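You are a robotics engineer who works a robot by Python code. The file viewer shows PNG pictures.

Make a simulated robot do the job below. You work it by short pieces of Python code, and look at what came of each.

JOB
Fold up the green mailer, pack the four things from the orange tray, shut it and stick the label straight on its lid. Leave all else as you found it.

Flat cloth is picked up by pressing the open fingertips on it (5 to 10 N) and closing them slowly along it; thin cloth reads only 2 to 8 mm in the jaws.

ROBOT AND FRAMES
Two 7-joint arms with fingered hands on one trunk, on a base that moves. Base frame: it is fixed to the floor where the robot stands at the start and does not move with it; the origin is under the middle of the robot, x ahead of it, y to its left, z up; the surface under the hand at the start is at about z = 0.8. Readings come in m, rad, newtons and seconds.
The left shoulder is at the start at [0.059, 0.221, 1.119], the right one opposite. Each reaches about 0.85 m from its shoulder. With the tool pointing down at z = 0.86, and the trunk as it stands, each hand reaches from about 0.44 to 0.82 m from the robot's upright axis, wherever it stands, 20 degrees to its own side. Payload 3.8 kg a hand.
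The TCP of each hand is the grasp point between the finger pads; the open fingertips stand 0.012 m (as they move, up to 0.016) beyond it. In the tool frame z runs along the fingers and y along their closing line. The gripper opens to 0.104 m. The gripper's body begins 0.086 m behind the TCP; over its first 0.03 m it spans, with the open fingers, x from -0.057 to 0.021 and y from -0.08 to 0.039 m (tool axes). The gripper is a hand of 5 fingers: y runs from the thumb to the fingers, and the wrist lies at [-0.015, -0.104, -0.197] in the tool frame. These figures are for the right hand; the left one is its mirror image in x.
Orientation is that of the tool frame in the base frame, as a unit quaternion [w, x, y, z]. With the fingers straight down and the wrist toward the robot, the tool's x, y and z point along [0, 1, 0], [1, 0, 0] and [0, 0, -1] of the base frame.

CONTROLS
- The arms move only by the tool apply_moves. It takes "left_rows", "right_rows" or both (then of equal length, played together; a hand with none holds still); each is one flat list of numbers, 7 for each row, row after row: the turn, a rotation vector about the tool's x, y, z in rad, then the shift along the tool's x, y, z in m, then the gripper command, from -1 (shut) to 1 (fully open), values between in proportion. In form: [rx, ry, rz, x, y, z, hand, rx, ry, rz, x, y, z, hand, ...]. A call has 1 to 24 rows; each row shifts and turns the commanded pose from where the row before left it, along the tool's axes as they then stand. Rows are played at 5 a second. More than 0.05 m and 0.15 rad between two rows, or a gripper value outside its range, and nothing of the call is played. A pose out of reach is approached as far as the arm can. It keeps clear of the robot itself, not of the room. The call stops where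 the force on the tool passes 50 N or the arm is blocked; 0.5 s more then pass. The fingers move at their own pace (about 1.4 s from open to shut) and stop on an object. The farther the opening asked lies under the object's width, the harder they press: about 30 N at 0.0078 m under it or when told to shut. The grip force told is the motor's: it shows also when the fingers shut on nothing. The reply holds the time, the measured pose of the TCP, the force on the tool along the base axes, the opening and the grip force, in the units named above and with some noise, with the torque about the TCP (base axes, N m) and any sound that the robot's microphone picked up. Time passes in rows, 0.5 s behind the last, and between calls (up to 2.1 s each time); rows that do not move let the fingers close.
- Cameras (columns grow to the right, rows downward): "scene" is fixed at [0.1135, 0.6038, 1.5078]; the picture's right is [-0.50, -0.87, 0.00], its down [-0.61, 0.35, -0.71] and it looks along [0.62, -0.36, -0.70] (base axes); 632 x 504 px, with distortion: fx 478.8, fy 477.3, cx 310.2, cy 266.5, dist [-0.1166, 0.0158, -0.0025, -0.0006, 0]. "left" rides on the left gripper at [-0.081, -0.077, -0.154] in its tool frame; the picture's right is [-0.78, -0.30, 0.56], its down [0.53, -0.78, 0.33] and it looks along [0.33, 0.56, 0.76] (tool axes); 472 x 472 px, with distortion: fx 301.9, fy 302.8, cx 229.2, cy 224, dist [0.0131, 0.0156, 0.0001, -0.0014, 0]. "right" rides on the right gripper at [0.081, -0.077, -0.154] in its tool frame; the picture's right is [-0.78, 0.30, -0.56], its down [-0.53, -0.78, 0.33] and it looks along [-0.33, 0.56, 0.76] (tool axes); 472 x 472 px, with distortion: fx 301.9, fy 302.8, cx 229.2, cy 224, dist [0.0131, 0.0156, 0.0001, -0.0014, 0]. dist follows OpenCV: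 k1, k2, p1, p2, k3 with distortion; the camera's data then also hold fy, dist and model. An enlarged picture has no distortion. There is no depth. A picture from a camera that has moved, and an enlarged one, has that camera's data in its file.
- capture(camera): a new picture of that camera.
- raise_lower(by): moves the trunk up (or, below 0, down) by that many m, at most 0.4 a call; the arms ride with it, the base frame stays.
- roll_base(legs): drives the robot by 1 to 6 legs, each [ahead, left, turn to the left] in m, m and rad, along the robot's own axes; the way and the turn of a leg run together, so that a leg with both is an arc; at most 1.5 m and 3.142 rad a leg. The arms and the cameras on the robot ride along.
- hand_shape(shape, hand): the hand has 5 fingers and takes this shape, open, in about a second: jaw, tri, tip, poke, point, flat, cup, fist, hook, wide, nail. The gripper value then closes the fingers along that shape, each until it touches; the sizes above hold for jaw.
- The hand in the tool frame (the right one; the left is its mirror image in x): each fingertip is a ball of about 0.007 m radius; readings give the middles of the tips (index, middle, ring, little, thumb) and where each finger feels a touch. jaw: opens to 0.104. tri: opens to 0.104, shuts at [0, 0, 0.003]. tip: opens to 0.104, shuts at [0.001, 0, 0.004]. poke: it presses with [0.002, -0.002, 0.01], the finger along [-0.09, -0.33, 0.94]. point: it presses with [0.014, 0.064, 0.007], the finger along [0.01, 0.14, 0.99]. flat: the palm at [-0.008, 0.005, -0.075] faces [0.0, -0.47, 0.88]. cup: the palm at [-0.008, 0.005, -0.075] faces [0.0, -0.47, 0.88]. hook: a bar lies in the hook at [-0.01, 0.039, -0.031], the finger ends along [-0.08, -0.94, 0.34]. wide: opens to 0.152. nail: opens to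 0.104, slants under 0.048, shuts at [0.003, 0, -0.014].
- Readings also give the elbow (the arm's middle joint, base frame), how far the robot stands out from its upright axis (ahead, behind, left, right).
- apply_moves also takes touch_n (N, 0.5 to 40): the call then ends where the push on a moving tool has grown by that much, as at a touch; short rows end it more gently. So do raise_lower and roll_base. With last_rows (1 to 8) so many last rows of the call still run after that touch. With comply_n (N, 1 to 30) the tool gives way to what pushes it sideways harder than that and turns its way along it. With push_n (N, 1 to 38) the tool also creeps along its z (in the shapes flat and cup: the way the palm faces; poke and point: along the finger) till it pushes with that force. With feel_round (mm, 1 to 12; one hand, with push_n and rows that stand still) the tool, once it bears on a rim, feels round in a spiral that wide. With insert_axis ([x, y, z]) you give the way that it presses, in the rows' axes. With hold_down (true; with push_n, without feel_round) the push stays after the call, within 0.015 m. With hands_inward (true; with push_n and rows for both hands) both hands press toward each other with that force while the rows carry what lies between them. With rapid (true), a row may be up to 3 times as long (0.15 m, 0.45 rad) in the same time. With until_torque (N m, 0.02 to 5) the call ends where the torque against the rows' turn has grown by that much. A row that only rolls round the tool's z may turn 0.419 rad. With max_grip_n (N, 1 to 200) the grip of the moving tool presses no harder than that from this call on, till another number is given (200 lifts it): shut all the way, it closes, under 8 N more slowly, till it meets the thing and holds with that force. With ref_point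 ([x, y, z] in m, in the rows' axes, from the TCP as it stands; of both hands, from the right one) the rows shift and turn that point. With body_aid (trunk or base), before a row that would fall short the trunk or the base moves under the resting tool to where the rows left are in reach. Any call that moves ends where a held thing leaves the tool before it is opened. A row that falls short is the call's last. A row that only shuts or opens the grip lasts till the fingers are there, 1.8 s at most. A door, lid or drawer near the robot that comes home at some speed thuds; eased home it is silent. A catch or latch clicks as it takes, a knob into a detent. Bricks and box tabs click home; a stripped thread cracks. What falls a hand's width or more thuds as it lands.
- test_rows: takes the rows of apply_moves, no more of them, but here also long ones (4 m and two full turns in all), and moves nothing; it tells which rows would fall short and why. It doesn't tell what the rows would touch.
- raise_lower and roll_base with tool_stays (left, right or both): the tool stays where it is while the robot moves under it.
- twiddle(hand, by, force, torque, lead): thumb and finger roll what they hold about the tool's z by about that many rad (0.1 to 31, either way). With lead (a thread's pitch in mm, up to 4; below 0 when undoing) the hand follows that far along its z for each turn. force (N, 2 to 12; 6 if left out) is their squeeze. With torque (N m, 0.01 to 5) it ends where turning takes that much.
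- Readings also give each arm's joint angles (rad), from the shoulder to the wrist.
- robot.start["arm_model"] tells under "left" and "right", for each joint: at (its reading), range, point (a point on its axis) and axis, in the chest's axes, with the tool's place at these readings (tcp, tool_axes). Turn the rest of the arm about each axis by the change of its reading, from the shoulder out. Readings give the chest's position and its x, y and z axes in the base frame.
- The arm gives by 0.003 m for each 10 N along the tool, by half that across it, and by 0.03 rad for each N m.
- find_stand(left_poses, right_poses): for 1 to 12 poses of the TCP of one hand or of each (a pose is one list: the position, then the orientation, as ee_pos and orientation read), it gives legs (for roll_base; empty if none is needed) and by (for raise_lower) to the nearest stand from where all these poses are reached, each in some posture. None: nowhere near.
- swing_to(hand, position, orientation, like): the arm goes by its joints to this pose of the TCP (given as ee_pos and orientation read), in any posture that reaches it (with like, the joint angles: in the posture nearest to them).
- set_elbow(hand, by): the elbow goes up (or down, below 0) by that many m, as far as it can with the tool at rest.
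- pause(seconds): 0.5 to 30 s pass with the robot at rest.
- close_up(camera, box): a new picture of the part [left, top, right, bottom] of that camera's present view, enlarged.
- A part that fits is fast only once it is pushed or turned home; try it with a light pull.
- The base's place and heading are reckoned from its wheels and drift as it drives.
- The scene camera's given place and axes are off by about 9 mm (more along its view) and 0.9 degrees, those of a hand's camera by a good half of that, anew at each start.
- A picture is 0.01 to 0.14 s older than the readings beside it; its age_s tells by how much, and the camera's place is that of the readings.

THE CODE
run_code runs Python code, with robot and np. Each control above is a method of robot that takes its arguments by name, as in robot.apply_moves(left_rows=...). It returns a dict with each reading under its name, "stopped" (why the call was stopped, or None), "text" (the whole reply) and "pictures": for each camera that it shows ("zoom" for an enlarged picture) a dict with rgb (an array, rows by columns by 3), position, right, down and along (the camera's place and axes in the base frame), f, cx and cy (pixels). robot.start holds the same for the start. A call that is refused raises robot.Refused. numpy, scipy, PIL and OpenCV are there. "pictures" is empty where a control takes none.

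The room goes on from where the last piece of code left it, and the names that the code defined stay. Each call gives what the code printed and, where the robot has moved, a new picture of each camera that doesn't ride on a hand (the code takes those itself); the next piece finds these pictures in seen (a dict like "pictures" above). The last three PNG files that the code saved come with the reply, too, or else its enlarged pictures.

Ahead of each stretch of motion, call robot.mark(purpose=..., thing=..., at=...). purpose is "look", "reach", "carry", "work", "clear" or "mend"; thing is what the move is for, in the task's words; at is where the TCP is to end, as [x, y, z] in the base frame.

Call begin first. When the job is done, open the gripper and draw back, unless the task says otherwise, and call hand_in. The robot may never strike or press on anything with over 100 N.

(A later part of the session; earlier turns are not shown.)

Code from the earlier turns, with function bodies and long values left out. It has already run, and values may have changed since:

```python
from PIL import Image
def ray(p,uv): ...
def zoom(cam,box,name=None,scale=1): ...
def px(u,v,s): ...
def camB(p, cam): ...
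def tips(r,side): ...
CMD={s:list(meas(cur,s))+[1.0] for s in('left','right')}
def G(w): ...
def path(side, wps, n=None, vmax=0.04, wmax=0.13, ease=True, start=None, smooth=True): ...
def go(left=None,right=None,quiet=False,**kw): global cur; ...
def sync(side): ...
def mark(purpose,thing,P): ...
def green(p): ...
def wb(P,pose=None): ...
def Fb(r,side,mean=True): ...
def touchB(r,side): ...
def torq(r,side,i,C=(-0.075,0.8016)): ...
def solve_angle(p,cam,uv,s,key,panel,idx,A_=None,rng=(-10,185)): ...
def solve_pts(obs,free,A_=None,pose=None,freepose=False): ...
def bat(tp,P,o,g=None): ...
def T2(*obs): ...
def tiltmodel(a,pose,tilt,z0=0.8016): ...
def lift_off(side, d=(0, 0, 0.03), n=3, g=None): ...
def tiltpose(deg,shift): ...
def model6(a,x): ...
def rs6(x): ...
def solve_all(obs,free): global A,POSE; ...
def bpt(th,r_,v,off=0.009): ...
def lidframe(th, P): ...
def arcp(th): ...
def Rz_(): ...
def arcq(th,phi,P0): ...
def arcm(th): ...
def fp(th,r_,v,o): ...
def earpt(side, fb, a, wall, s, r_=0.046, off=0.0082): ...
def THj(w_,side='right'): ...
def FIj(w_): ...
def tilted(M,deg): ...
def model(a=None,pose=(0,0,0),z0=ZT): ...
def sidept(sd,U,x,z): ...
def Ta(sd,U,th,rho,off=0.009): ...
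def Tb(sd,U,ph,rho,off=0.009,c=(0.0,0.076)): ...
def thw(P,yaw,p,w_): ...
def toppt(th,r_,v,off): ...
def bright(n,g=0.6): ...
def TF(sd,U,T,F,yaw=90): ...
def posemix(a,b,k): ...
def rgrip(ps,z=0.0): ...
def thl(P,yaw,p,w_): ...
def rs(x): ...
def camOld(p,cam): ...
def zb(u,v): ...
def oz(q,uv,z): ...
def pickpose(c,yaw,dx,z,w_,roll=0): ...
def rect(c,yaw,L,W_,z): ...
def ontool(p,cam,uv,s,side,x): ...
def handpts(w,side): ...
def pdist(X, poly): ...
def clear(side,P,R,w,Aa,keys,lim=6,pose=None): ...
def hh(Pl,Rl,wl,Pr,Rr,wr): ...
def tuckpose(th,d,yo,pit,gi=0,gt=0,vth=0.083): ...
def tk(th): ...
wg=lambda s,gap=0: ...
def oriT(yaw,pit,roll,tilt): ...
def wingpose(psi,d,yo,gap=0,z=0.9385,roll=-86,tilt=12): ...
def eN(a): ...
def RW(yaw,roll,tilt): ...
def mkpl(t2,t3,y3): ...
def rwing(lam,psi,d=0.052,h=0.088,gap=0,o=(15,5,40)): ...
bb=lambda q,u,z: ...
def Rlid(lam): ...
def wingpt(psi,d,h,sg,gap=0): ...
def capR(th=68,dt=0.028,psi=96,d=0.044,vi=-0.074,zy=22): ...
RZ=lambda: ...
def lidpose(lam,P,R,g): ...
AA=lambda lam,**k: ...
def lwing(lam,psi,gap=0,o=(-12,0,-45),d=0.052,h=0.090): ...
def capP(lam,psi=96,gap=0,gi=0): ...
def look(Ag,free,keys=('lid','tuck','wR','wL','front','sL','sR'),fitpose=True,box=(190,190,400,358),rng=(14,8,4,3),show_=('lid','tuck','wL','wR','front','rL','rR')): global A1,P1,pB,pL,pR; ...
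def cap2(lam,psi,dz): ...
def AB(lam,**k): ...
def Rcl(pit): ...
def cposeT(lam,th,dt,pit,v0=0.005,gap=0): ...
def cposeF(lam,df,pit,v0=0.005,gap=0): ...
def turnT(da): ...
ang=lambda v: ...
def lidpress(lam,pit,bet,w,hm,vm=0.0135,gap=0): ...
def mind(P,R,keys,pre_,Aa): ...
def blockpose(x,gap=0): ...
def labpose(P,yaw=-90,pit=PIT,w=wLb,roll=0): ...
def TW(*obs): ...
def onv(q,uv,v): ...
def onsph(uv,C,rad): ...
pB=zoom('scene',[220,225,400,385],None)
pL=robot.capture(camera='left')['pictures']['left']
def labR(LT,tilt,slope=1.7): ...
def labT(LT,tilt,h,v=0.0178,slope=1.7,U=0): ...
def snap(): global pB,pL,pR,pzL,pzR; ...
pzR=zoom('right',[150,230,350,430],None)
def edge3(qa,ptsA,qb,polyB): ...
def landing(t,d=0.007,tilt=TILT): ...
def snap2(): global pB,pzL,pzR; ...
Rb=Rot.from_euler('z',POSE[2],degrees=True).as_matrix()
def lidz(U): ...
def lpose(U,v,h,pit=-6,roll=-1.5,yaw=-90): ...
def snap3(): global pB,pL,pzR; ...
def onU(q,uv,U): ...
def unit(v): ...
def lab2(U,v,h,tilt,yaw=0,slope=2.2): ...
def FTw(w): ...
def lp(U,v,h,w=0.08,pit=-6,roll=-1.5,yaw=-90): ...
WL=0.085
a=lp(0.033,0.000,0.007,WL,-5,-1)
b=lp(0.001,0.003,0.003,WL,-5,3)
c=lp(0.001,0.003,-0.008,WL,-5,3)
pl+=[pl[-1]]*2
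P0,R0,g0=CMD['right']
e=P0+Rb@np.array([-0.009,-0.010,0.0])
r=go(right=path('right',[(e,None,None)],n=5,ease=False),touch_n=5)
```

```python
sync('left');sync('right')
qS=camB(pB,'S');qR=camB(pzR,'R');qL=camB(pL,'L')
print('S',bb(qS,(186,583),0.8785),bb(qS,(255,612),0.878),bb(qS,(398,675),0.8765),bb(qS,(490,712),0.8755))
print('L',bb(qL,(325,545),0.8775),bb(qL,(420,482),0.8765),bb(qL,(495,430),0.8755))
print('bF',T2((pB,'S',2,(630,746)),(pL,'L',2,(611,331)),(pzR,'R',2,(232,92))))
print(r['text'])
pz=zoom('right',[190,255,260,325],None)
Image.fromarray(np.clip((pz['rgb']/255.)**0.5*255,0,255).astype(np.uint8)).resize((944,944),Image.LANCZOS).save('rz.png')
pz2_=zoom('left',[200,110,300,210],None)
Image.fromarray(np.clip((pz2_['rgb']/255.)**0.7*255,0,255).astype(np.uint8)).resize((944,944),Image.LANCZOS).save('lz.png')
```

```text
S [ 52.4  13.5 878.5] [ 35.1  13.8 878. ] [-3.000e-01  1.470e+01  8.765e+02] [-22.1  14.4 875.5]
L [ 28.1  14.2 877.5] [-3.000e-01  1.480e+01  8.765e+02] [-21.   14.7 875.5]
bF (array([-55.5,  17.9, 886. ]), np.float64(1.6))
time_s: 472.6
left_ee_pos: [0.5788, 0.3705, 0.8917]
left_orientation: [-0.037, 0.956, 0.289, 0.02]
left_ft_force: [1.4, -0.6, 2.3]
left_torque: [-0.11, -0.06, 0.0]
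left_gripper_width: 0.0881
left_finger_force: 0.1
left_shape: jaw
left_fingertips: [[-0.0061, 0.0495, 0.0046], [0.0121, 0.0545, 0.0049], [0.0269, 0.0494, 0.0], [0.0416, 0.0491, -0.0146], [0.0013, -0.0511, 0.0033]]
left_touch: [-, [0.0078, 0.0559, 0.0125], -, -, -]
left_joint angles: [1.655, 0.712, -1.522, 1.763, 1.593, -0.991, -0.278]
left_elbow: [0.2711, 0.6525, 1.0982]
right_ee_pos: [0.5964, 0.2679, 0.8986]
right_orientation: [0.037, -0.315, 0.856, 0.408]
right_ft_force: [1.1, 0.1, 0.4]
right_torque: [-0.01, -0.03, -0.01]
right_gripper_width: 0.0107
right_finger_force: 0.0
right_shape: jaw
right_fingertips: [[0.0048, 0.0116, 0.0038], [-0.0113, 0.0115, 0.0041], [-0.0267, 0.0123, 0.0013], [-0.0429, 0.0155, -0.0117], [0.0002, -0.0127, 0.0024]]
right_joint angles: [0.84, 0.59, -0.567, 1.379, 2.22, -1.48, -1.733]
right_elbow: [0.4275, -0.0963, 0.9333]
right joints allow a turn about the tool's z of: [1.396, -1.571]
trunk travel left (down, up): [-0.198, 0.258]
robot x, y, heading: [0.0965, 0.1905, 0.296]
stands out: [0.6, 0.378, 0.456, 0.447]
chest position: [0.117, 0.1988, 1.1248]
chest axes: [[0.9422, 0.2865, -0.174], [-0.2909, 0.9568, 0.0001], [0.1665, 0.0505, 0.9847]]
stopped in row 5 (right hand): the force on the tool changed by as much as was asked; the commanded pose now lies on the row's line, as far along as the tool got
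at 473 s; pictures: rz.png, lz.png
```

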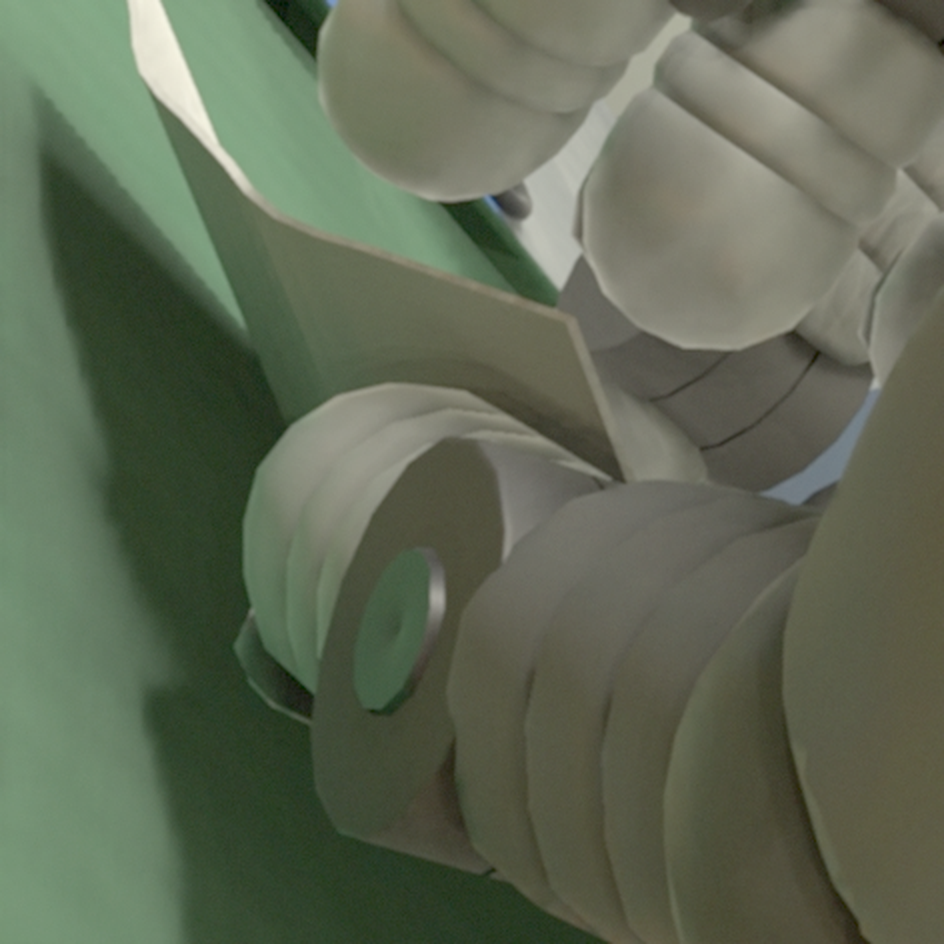

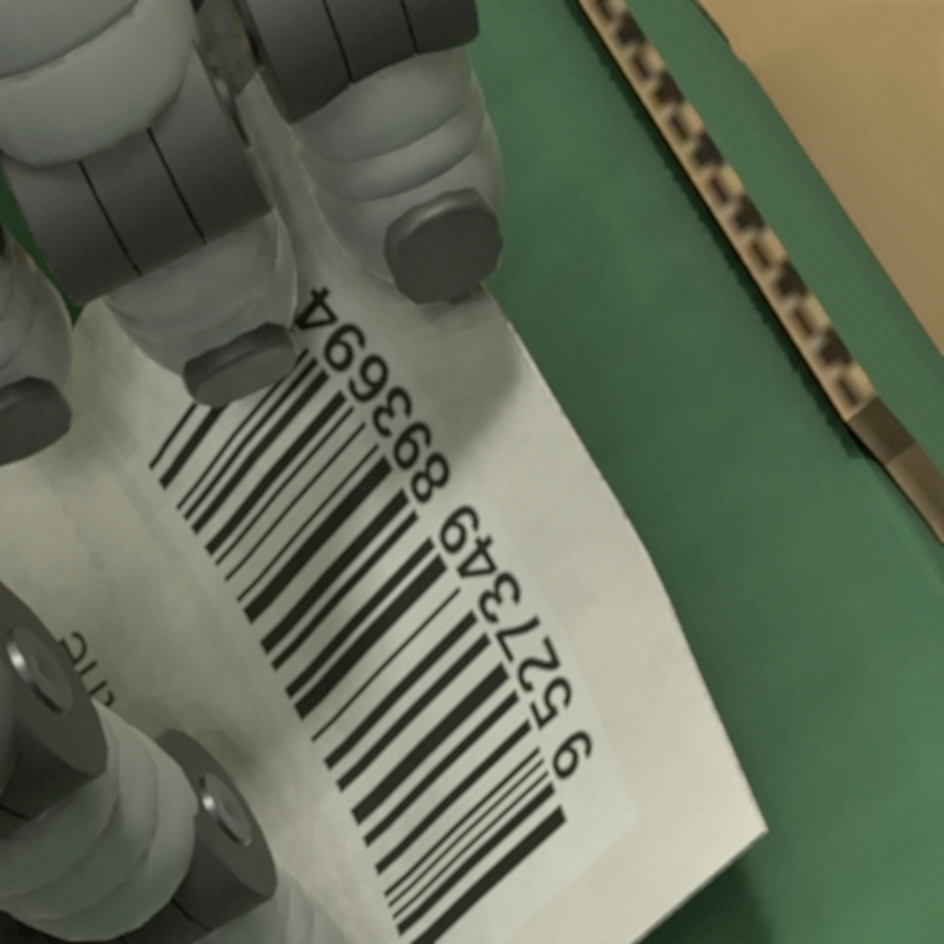

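```python
a=lp(0.003,0.001,0.007,WL,-5,2);b=lp(0.036,-0.017,0.022,WL,-5,-1)
mark('mend','label',lp(0.036,-0.018,0,WL,-5,-1)[0])
pl=path('left',[a,b],n=7,ease=False)
print(min(hh(p[0],p[1],WL,CMD['right'][0],CMD['right'][1],0.011) for p in pl))
r=go(left=pl)
print(np.round(wb(tips(r,'left'))*1000,1).tolist(),touchB(r,'left'),touchB(r,'right'),Fb(r,'left'),Fb(r,'right'))
snap3()
```

```text
(0.021, 'i1', 'r0')
t 474.6 stopped: None
left P [ 21.   26.1 913.9] ypr [-73.3  -5.6  -1. ] dP [ 0.9  0.7 -2.7] F [1.1 0.8 0.8] w 0.0847 gf 0.1 
  | left joints allow a turn about the tool's z of: [1.222, -3.316]
[[20.3, -16.0, 904.6], [37.8, -15.7, 904.5], [53.4, -16.4, 908.7], [68.3, -17.5, 923.0], [28.0, 84.0, 915.5]] None None [1.27 0.48 0.8 ] [-0.75 -0.22 -0.8 ]
at 475 s; pictures: scene, b.png, lz.png, rz.png
```

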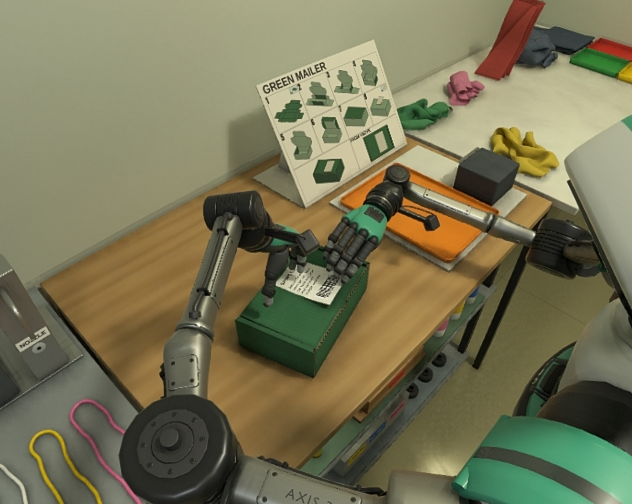

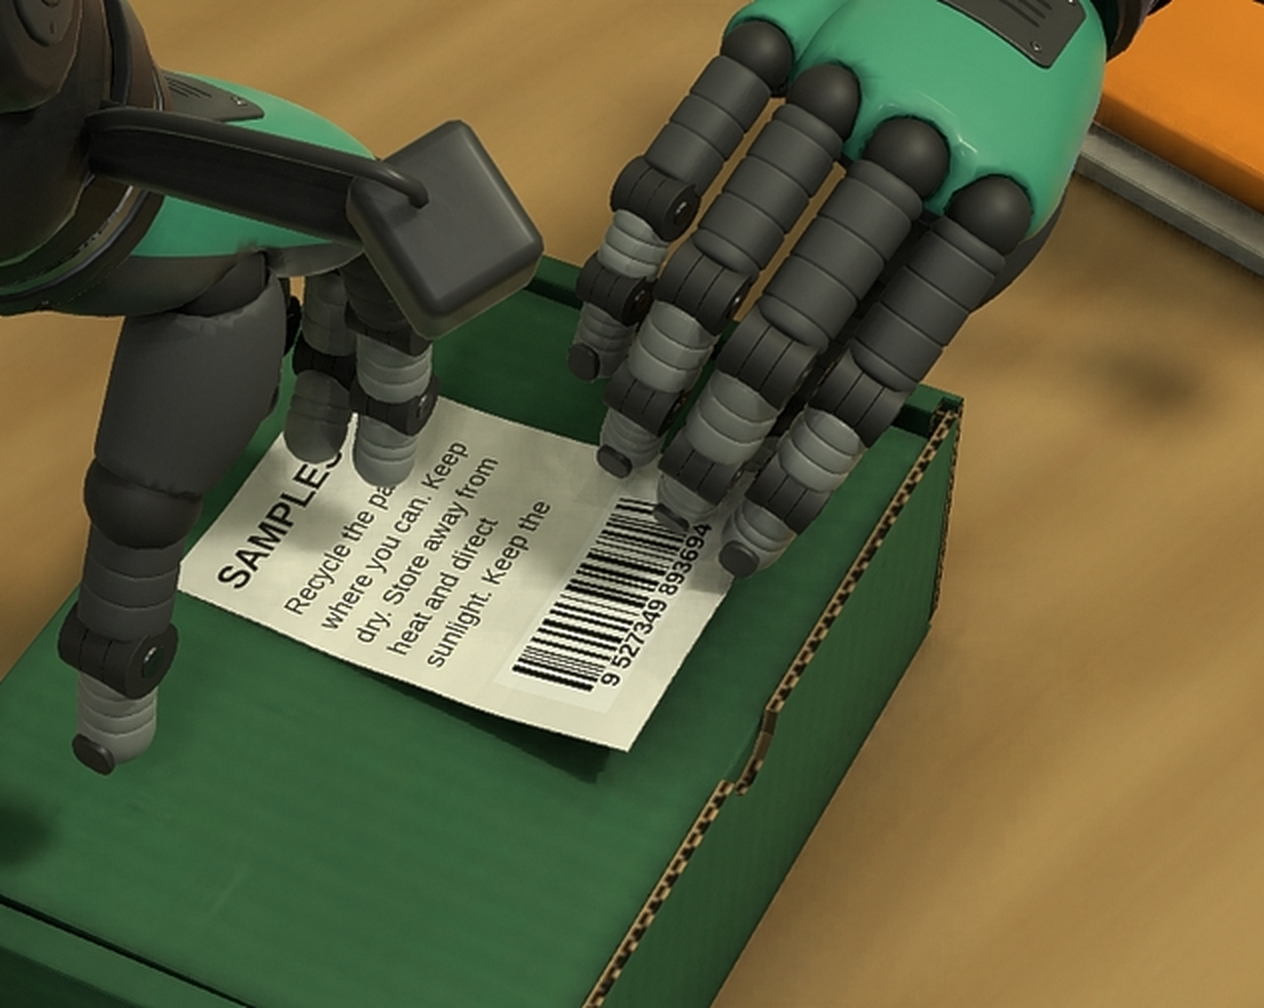

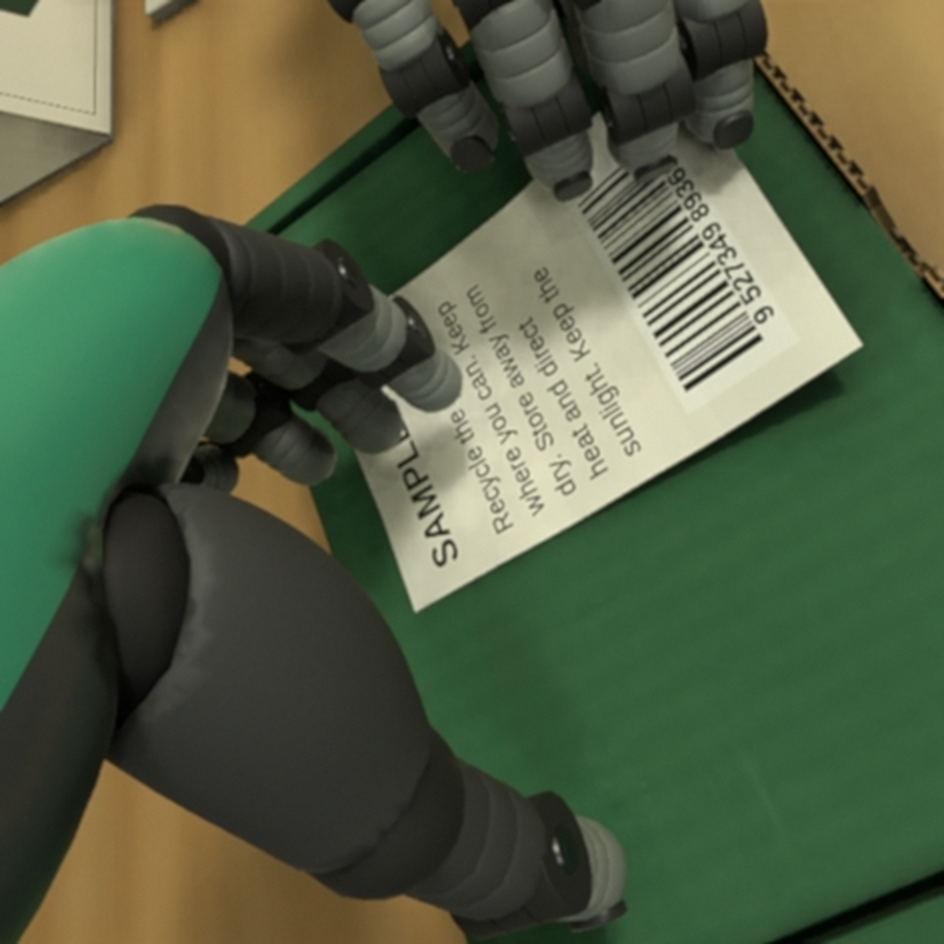

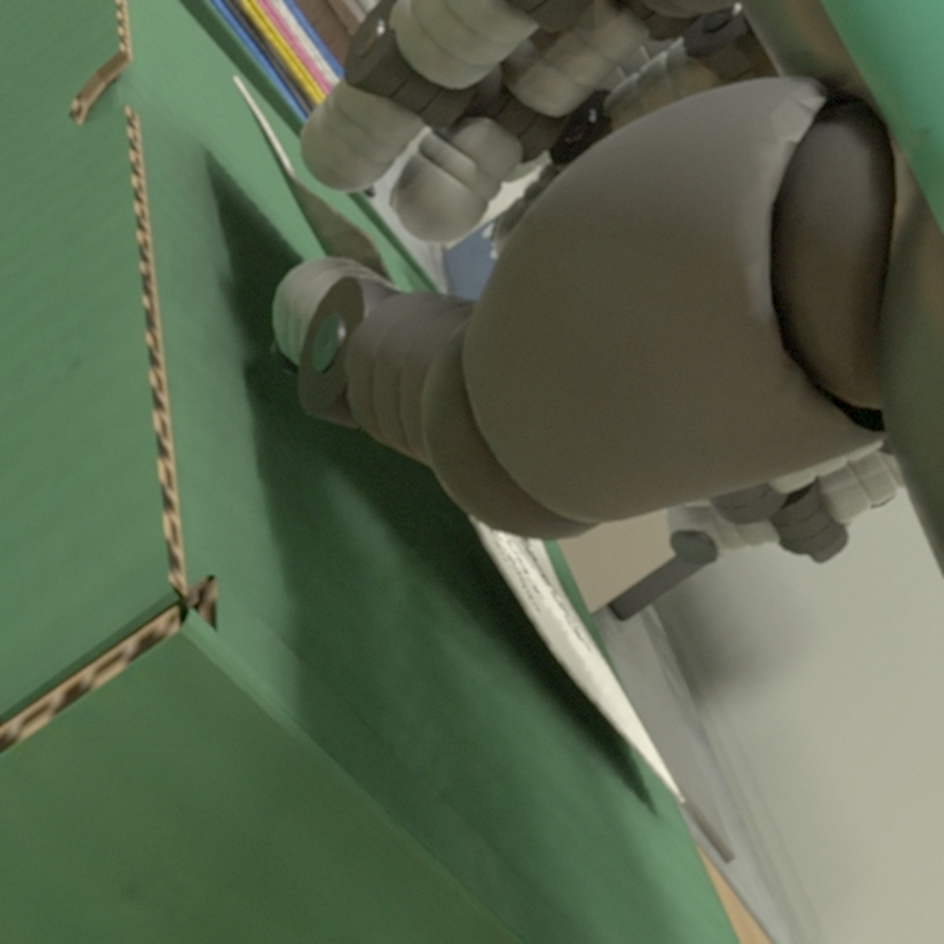

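```python
qS=camB(pB,'S');qR=camB(pzR,'R');qL=camB(pL,'L')
print('bF',T2((pB,'S',2,(629,751)),(pL,'L',2,(863,345)),(pzR,'R',2,(235,76))))
print('cF',T2((pB,'S',2,(177,588)),(pL,'L',2,(416,612))),bb(qS,(177,588),0.8785),bb(qL,(416,612),0.8785))
print('edge S',[bb(qS,u,z) for u,z in [((250,620),0.878),((320,651),0.8775)]],'L',[bb(qL,u,z) for u,z in [((500,563),0.878),((575,520),0.8775)]])
def onU(q,uv,U):
    d=Rb.T@ray(q,px(*uv,2))[0];o=wb(q['position']);return np.round((o+d*(U-o[0])/d[0])*1000,1)
print('cN',onU(qR,(682,800),0.054),'back edge L',onU(qL,(355,452),0.0545))
pz=zoom('right',[250,320,330,400],None)
Image.fromarray(np.clip((pz['rgb']/255.)**0.6*255,0,255).astype(np.uint8)).resize((944,944),Image.LANCZOS).save('rz.png')
pz=zoom('scene',[270,262,330,310],None);Image.fromarray(pz['rgb']).resize((1264,1008),Image.LANCZOS).save('b.png')
```

```text
bF (array([-56.5,  19.2, 887.5]), np.float64(2.4))
cF (array([ 56.4,  12.5, 874.9]), np.float64(2.0)) [ 53.4  15.7 878.5] [ 55.7  13.7 878.5]
edge S [array([ 34.9,  16.3, 878. ]), array([ 17.4,  17. , 877.5])] L [array([ 31.9,  14. , 878. ]), array([ 11.9,  14.4, 877.5])]
cN [ 54.  -59.4 882.7] back edge L [ 54.5 -30.2 880.8]
at 475 s; pictures: rz.png, b.png
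```

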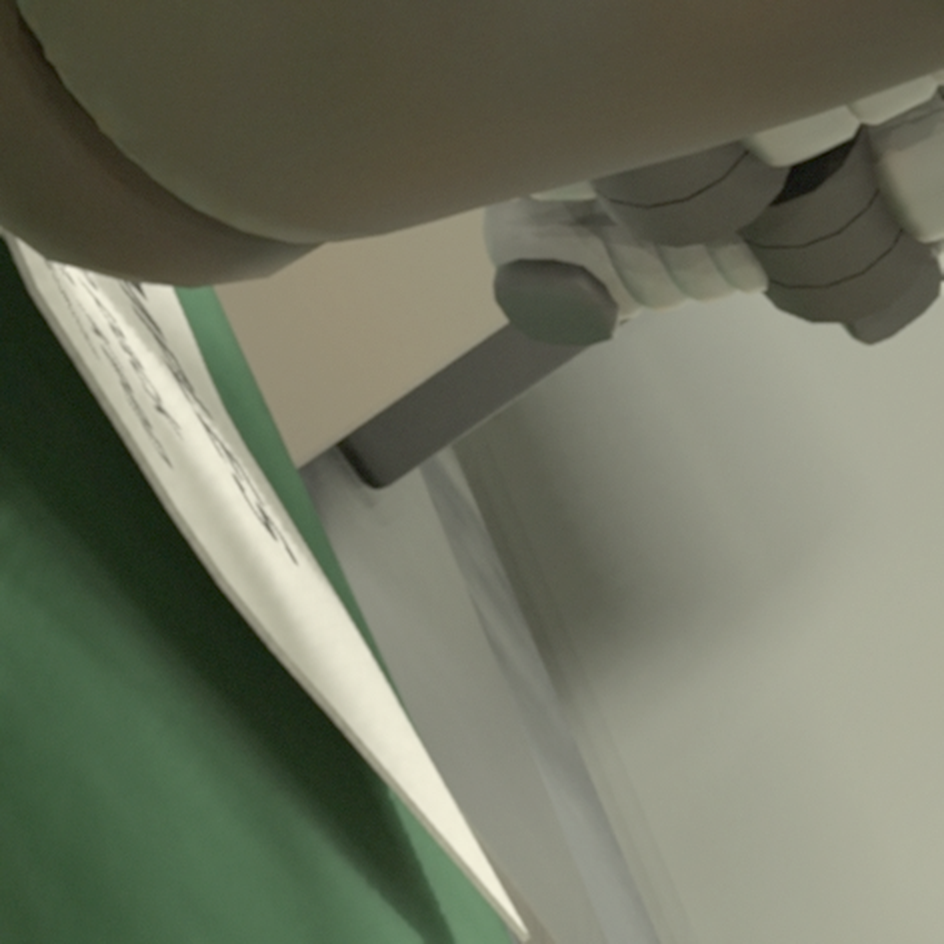

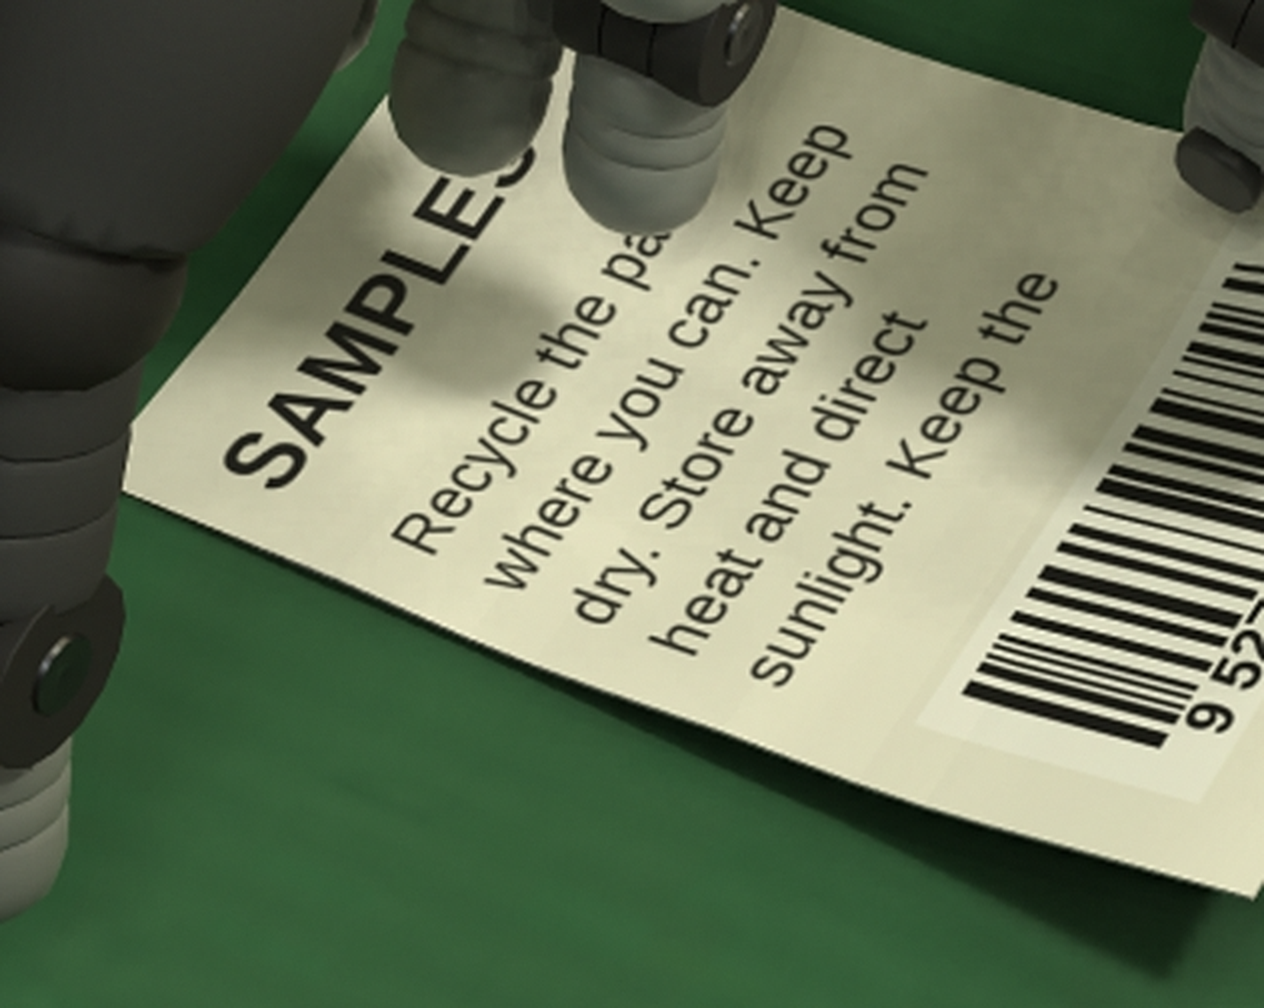

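```python
P0,R0,g0=CMD['right']
mark('mend','label',lp(0.034,-0.019,0,WL,-5,0)[0])
pr=path('right',[(P0+Rb@np.array([0.0,-0.0038,0.0008]),None,None)],n=3,ease=False)
pl=path('left',[lp(0.034,-0.019,0.011,WL,-5,0)],n=3,ease=False)
r=go(pl,pr)
print(np.round(wb(tips(r,'right'))*1000,1).tolist()[4],touchB(r,'left'),touchB(r,'right'))
snap3()
```

```text
t 476.0 stopped: None
left P [ 19.2  24.6 902.9] ypr [-73.3  -5.4  -0.1] dP [ 0.6  1.7 -2.4] F [ 0.1 -0.8  0.2] w 0.0847 gf 0.0 
right P [-32.6 -73.8 900.3] ypr [105.8  45.5 -18.7] dP [-1.8  0.7  0.9] F [ 0.6 -0.4  0.5] w 0.0106 gf 0.2 
  | left joints allow a turn about the tool's z of: [1.396, -3.316]
  | right joints allow a turn about the tool's z of: [1.396, -1.571]
[-50.4, -54.6, 890.1] None None
at 476 s; pictures: scene, b.png, lz.png, rz.png
```

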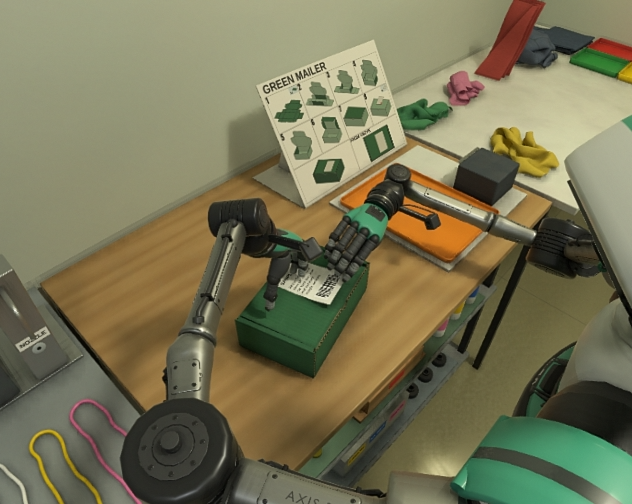

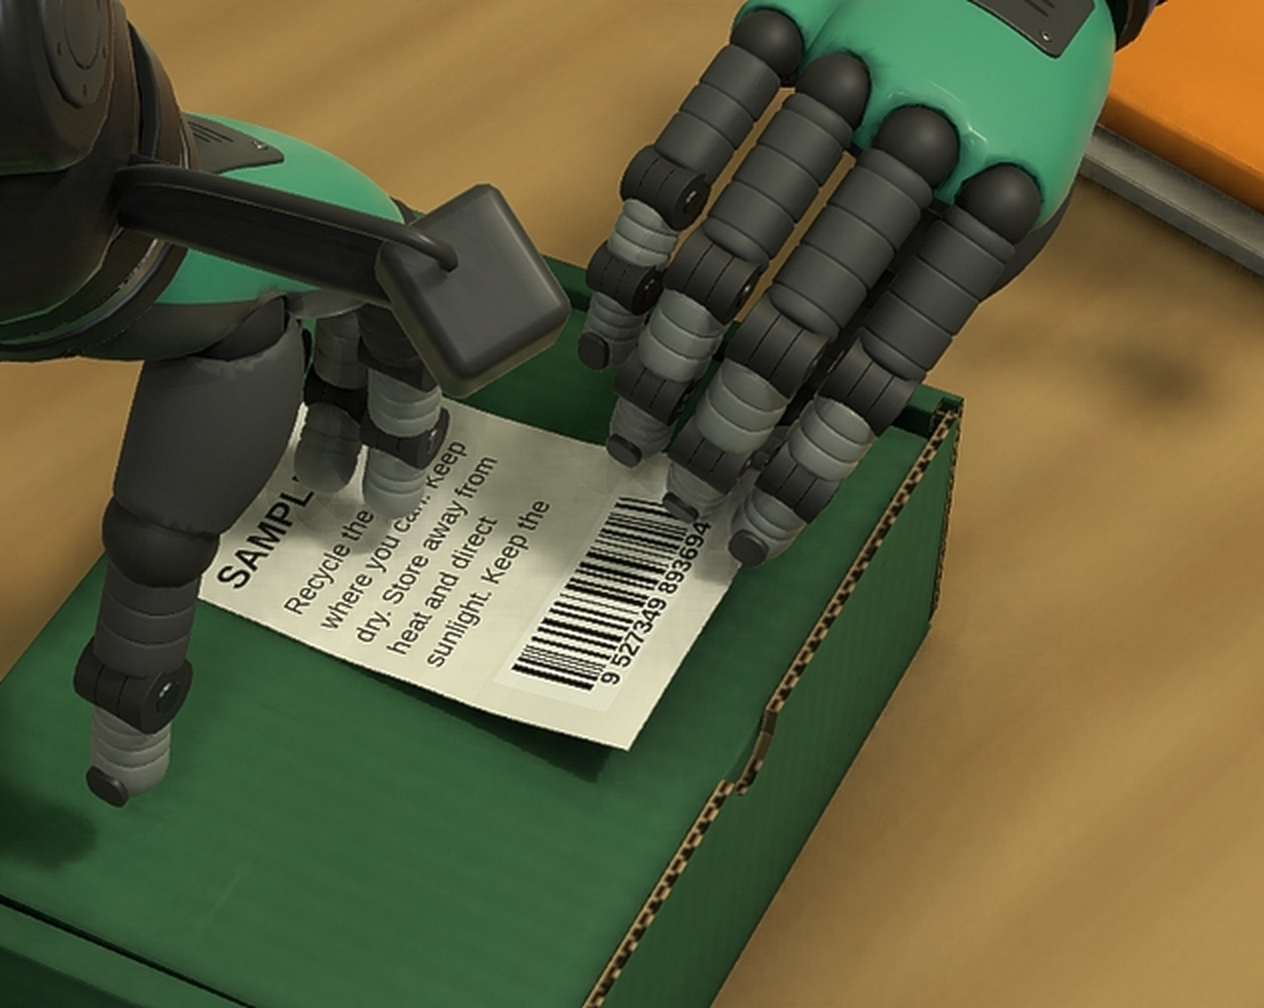

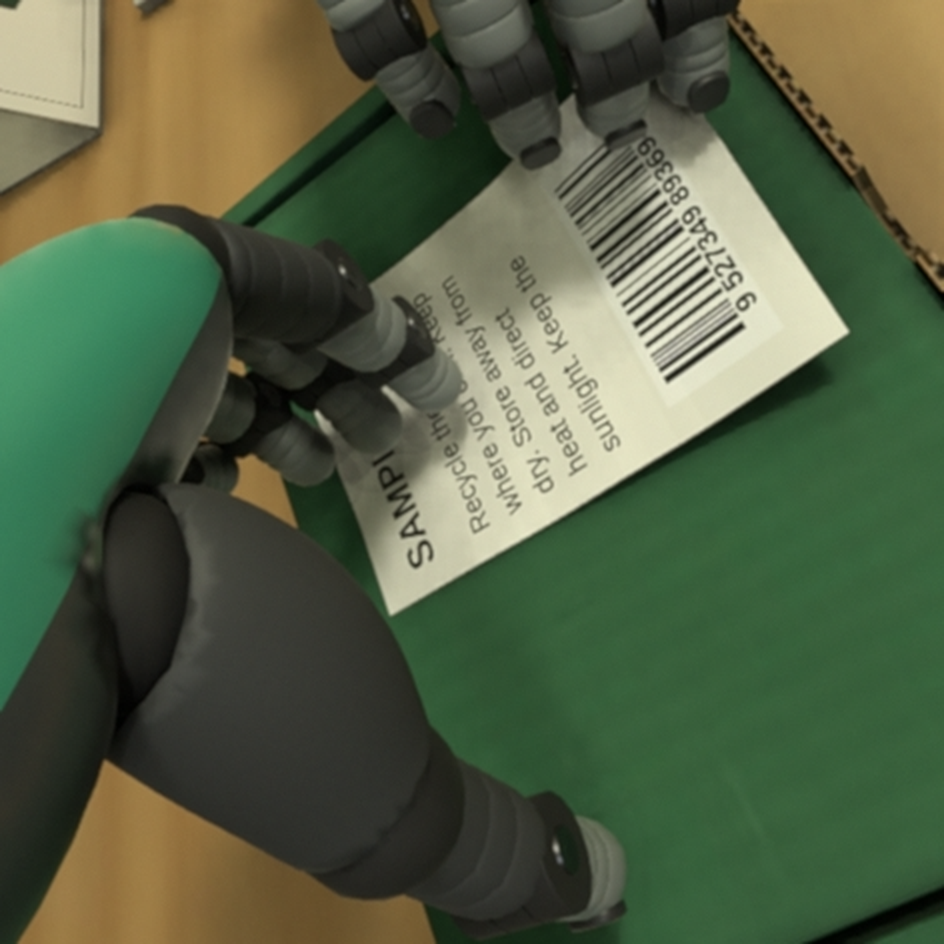

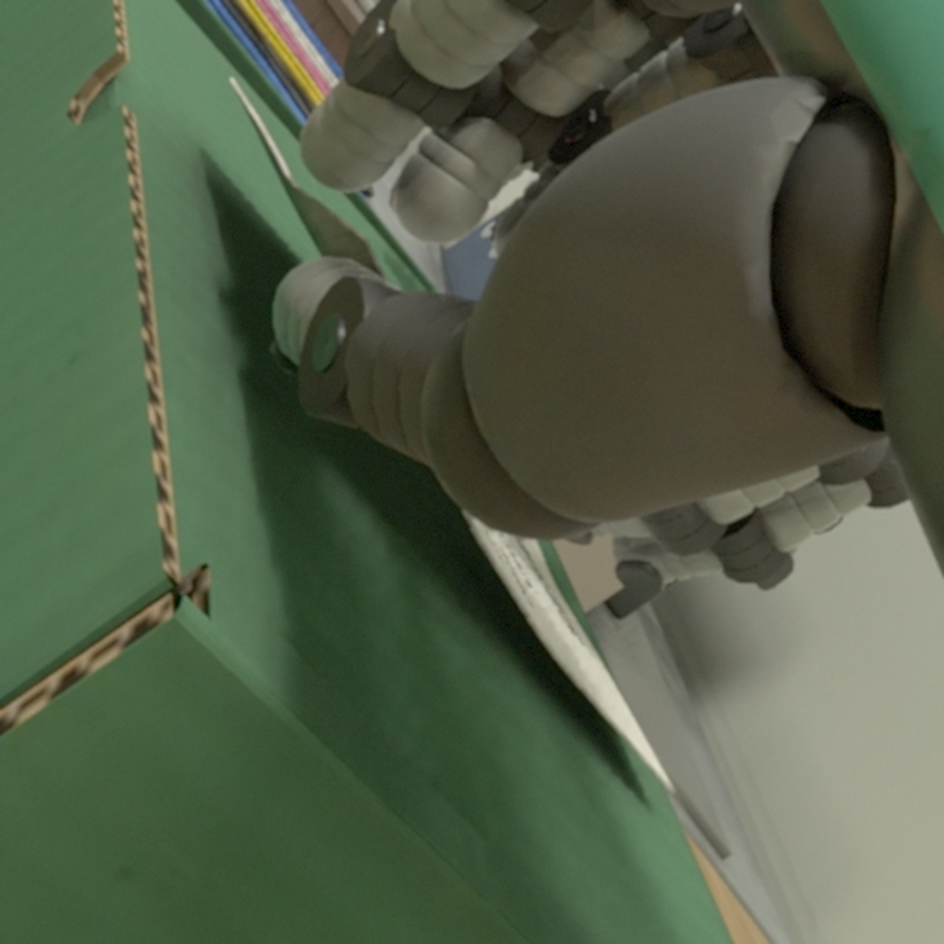

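```python
b=lp(0.033,-0.0205,0.003,WL,-5,1.5);c=lp(0.033,-0.0205,-0.007,WL,-5,1.5)
pl=path('left',[b],n=2,ease=False);pl+=path('left',[c],start=pl[-1],n=3,ease=False);pl+=[pl[-1]]*2
mark('work','label',lp(0.033,-0.0205,0,WL,-5,1.5)[0])
r=go(left=pl)
print(np.round(wb(tips(r,'left'))*1000,1).tolist(),touchB(r,'left'),Fb(r,'left'),touchB(r,'right'))
P0,R0,g0=CMD['right']
e=P0+Rb@np.array([-0.012,-0.060,0.028])
mark('clear','label',e)
pr=path('right',[(P0+Rb@np.array([-0.007,-0.014,0.001]),None,None),(P0+Rb@np.array([-0.010,-0.030,0.008]),None,G(0.016)),(e,None,G(0.03))],vmax=0.008,ease=False)
r=go(right=pr,touch_n=3)
print(touchB(r,'left'),Fb(r,'left'),touchB(r,'right'))
snap3()
```

```text
t 477.9 stopped: None
left P [ 18.3  21.  893.1] ypr [-73.3  -4.3   1.9] dP [ 0.4 -0.1  6.1] F [-1.   1.1 12. ] w 0.0862 gf 0.0 
  | left_mean force: [-0.54, 1.18, 11.85]
  | left_touch: [-, [0.0092, 0.0492, 0.0121], -, -, -]
  | right_mean force: [0.01, -0.32, 0.28]
  | left joints allow a turn about the tool's z of: [1.396, -3.316]
[[16.9, -20.5, 885.1], [33.5, -18.8, 886.1], [49.5, -20.6, 890.3], [63.7, -21.4, 905.3], [23.9, 79.9, 893.7]] [None, [32.2, -19.5, 877.6], None, None, None] [ 0.2   1.28 11.85] None
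t 481.8 stopped: None
right P [ -26.  -133.9  929. ] ypr [105.9  45.6 -18.8] dP [-1.1  1.5  1.6] F [0.5 0.3 0.2] w 0.0309 gf 0.1 
  | left_touch: [-, [0.0089, 0.0492, 0.0114], -, -, -]
  | right joints allow a turn about the tool's z of: [1.571, -1.396]
[None, [33.4, -17.4, 877.6], None, None, None] [-0.07  4.6  13.3 ] None
at 482 s; pictures: scene, b.png, lz.png, rz.png
```

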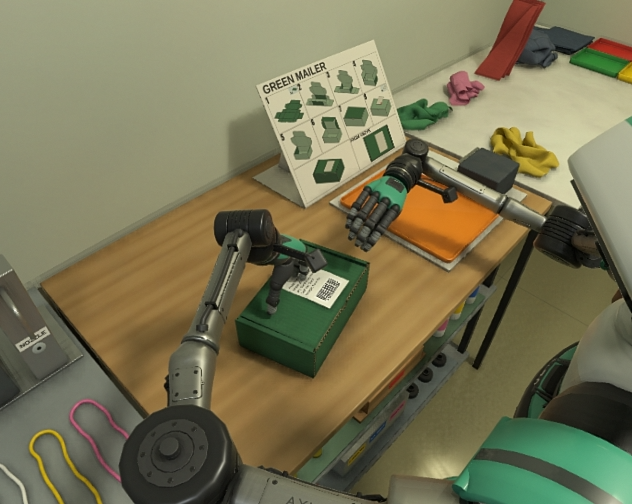

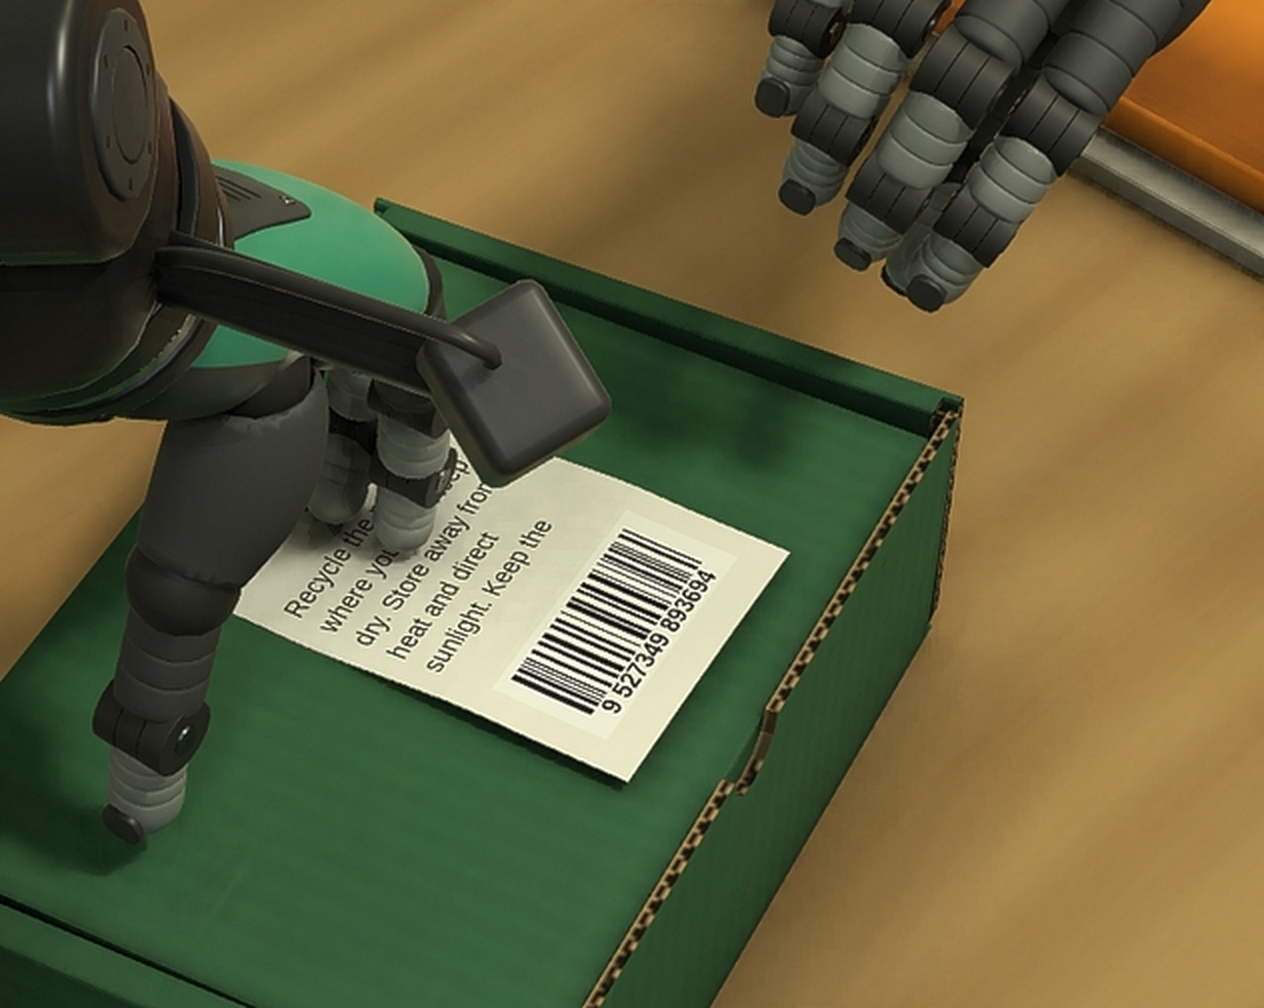

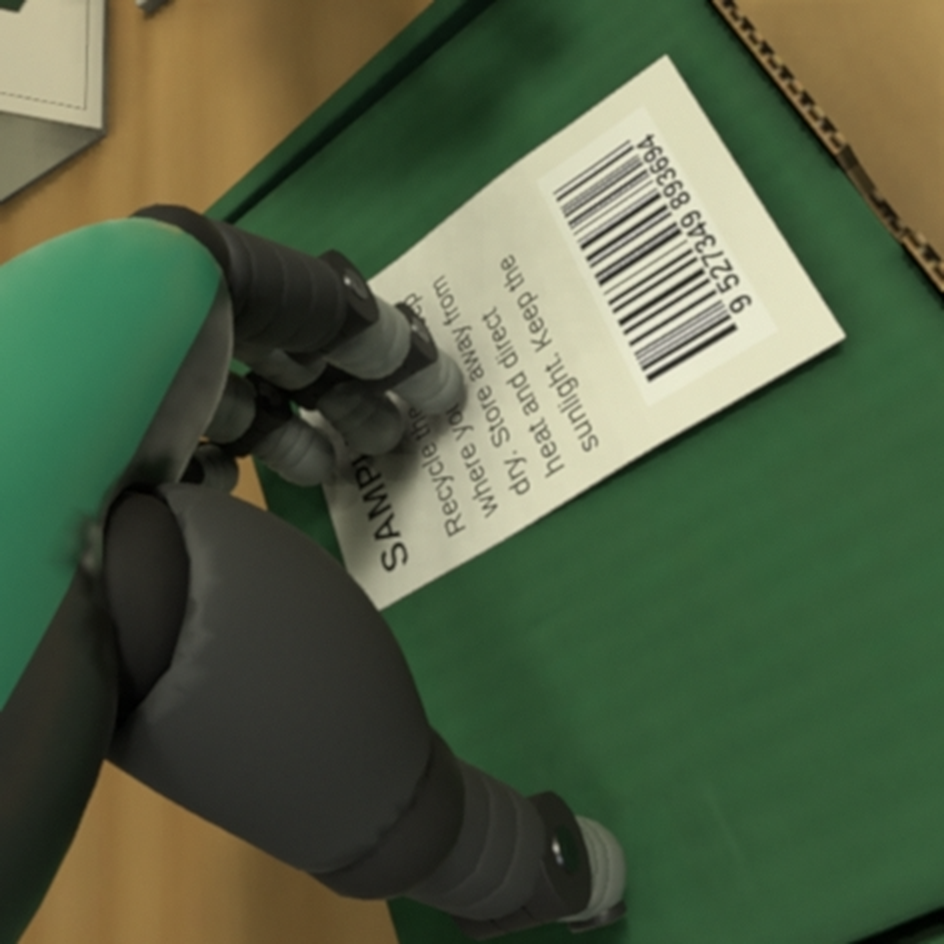

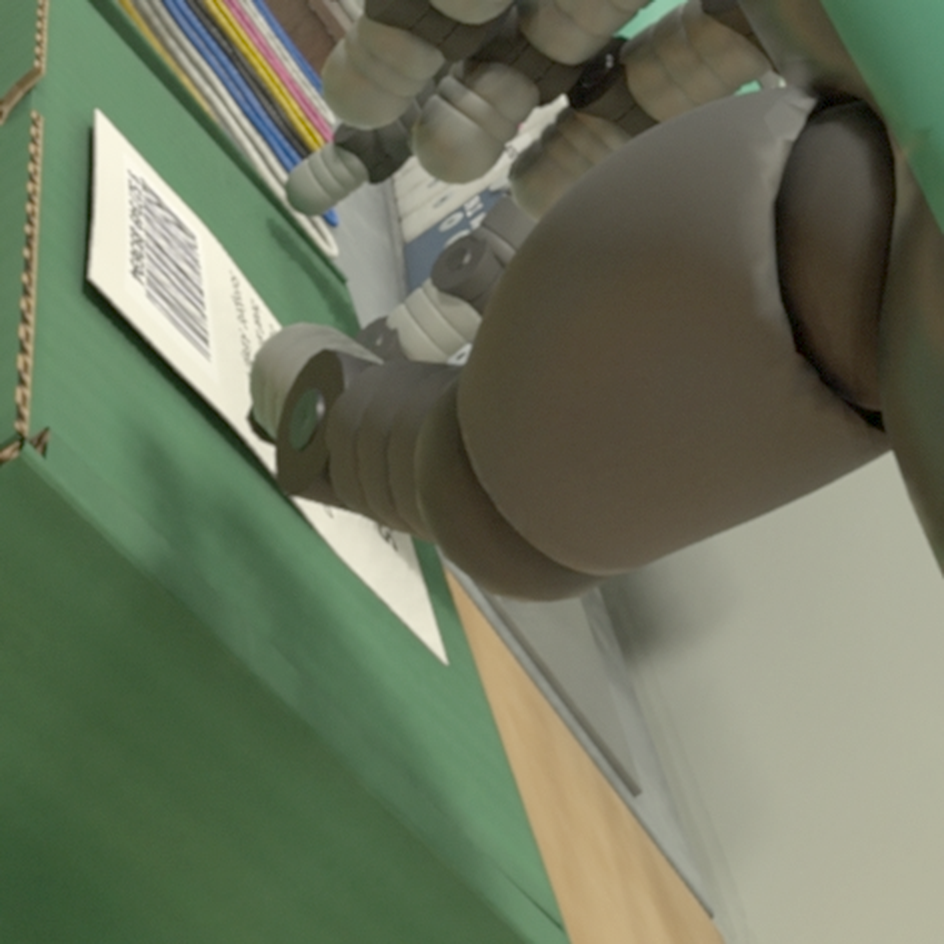

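```python
qS=camB(pB,'S');qR=camB(pzR,'R');qL=camB(pL,'L')
print('bF',T2((pB,'S',2,(627,782)),(pL,'L',2,(846,337)),(pzR,'R',2,(97,109))))
print('bN',T2((pB,'S',2,(790,552)),(pL,'L',2,(667,54)),(pzR,'R',2,(88,277))))
print('cN',bb(qR,(448,664),0.8785),'edge',bb(qS,(232,613),0.878),bb(qL,(380,609),0.8785))
def dabs(spots,w=WL,pit=-5,roll=0,depth=0.0065,hold=2,up=0.007):
    # from a press: up, over in a low arc, down and press, for each spot
    ps=[];st=CMD['left'];
    for U,v in spots:
        here=wb(st[0]+st[1]@FTw(w)[1]);U0,v0=here[:2]
        seq=[lp(U0,v0,0.001,w,pit,roll),lp(U0+(U-U0)*0.15,v0+(v-v0)*0.15,up,w,pit,roll),lp(U0+(U-U0)*0.55,v0+(v-v0)*0.55,up+0.002,w,pit,roll),lp(U0+(U-U0)*0.92,v0+(v-v0)*0.92,up-0.001,w,pit,roll),lp(U,v,0.001,w,pit,roll),lp(U,v,-depth*0.5,w,pit,roll),lp(U,v,-depth,w,pit,roll)]
        seq+=[seq[-1]]*hold;ps+=[list(p) for p in seq];st=ps[-1]
    return ps
mark('work','label',lp(-0.036,-0.0205,0,WL,-5,0)[0])
for sp in [(0.0,-0.0205),(-0.036,-0.0205)]:
    r=go(left=dabs([sp]),quiet=True);print(r['stopped'],touchB(r,'left'),Fb(r,'left'),[l for l in r['text'].split('\n') if 'sound' in l or 'heard' in l])
snap3()
```

```text
bF (array([-55.7,  20. , 877.7]), np.float64(2.4))
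bN (array([-59.4, -56.2, 877.1]), np.float64(1.8))
cN [ 52.3 -62.1 878.5] edge [ 39.4  16.3 878. ] [ 52.7  15.  878.5]
None [None, [4.4, -19.7, 876.2], None, None, None] [ 0.52  1.01 10.23] []
None [None, [-32.4, -19.8, 874.9], None, None, None] [-1.33  0.35 11.62] []
at 486 s; pictures: scene, b.png, lz.png, rz.png
```

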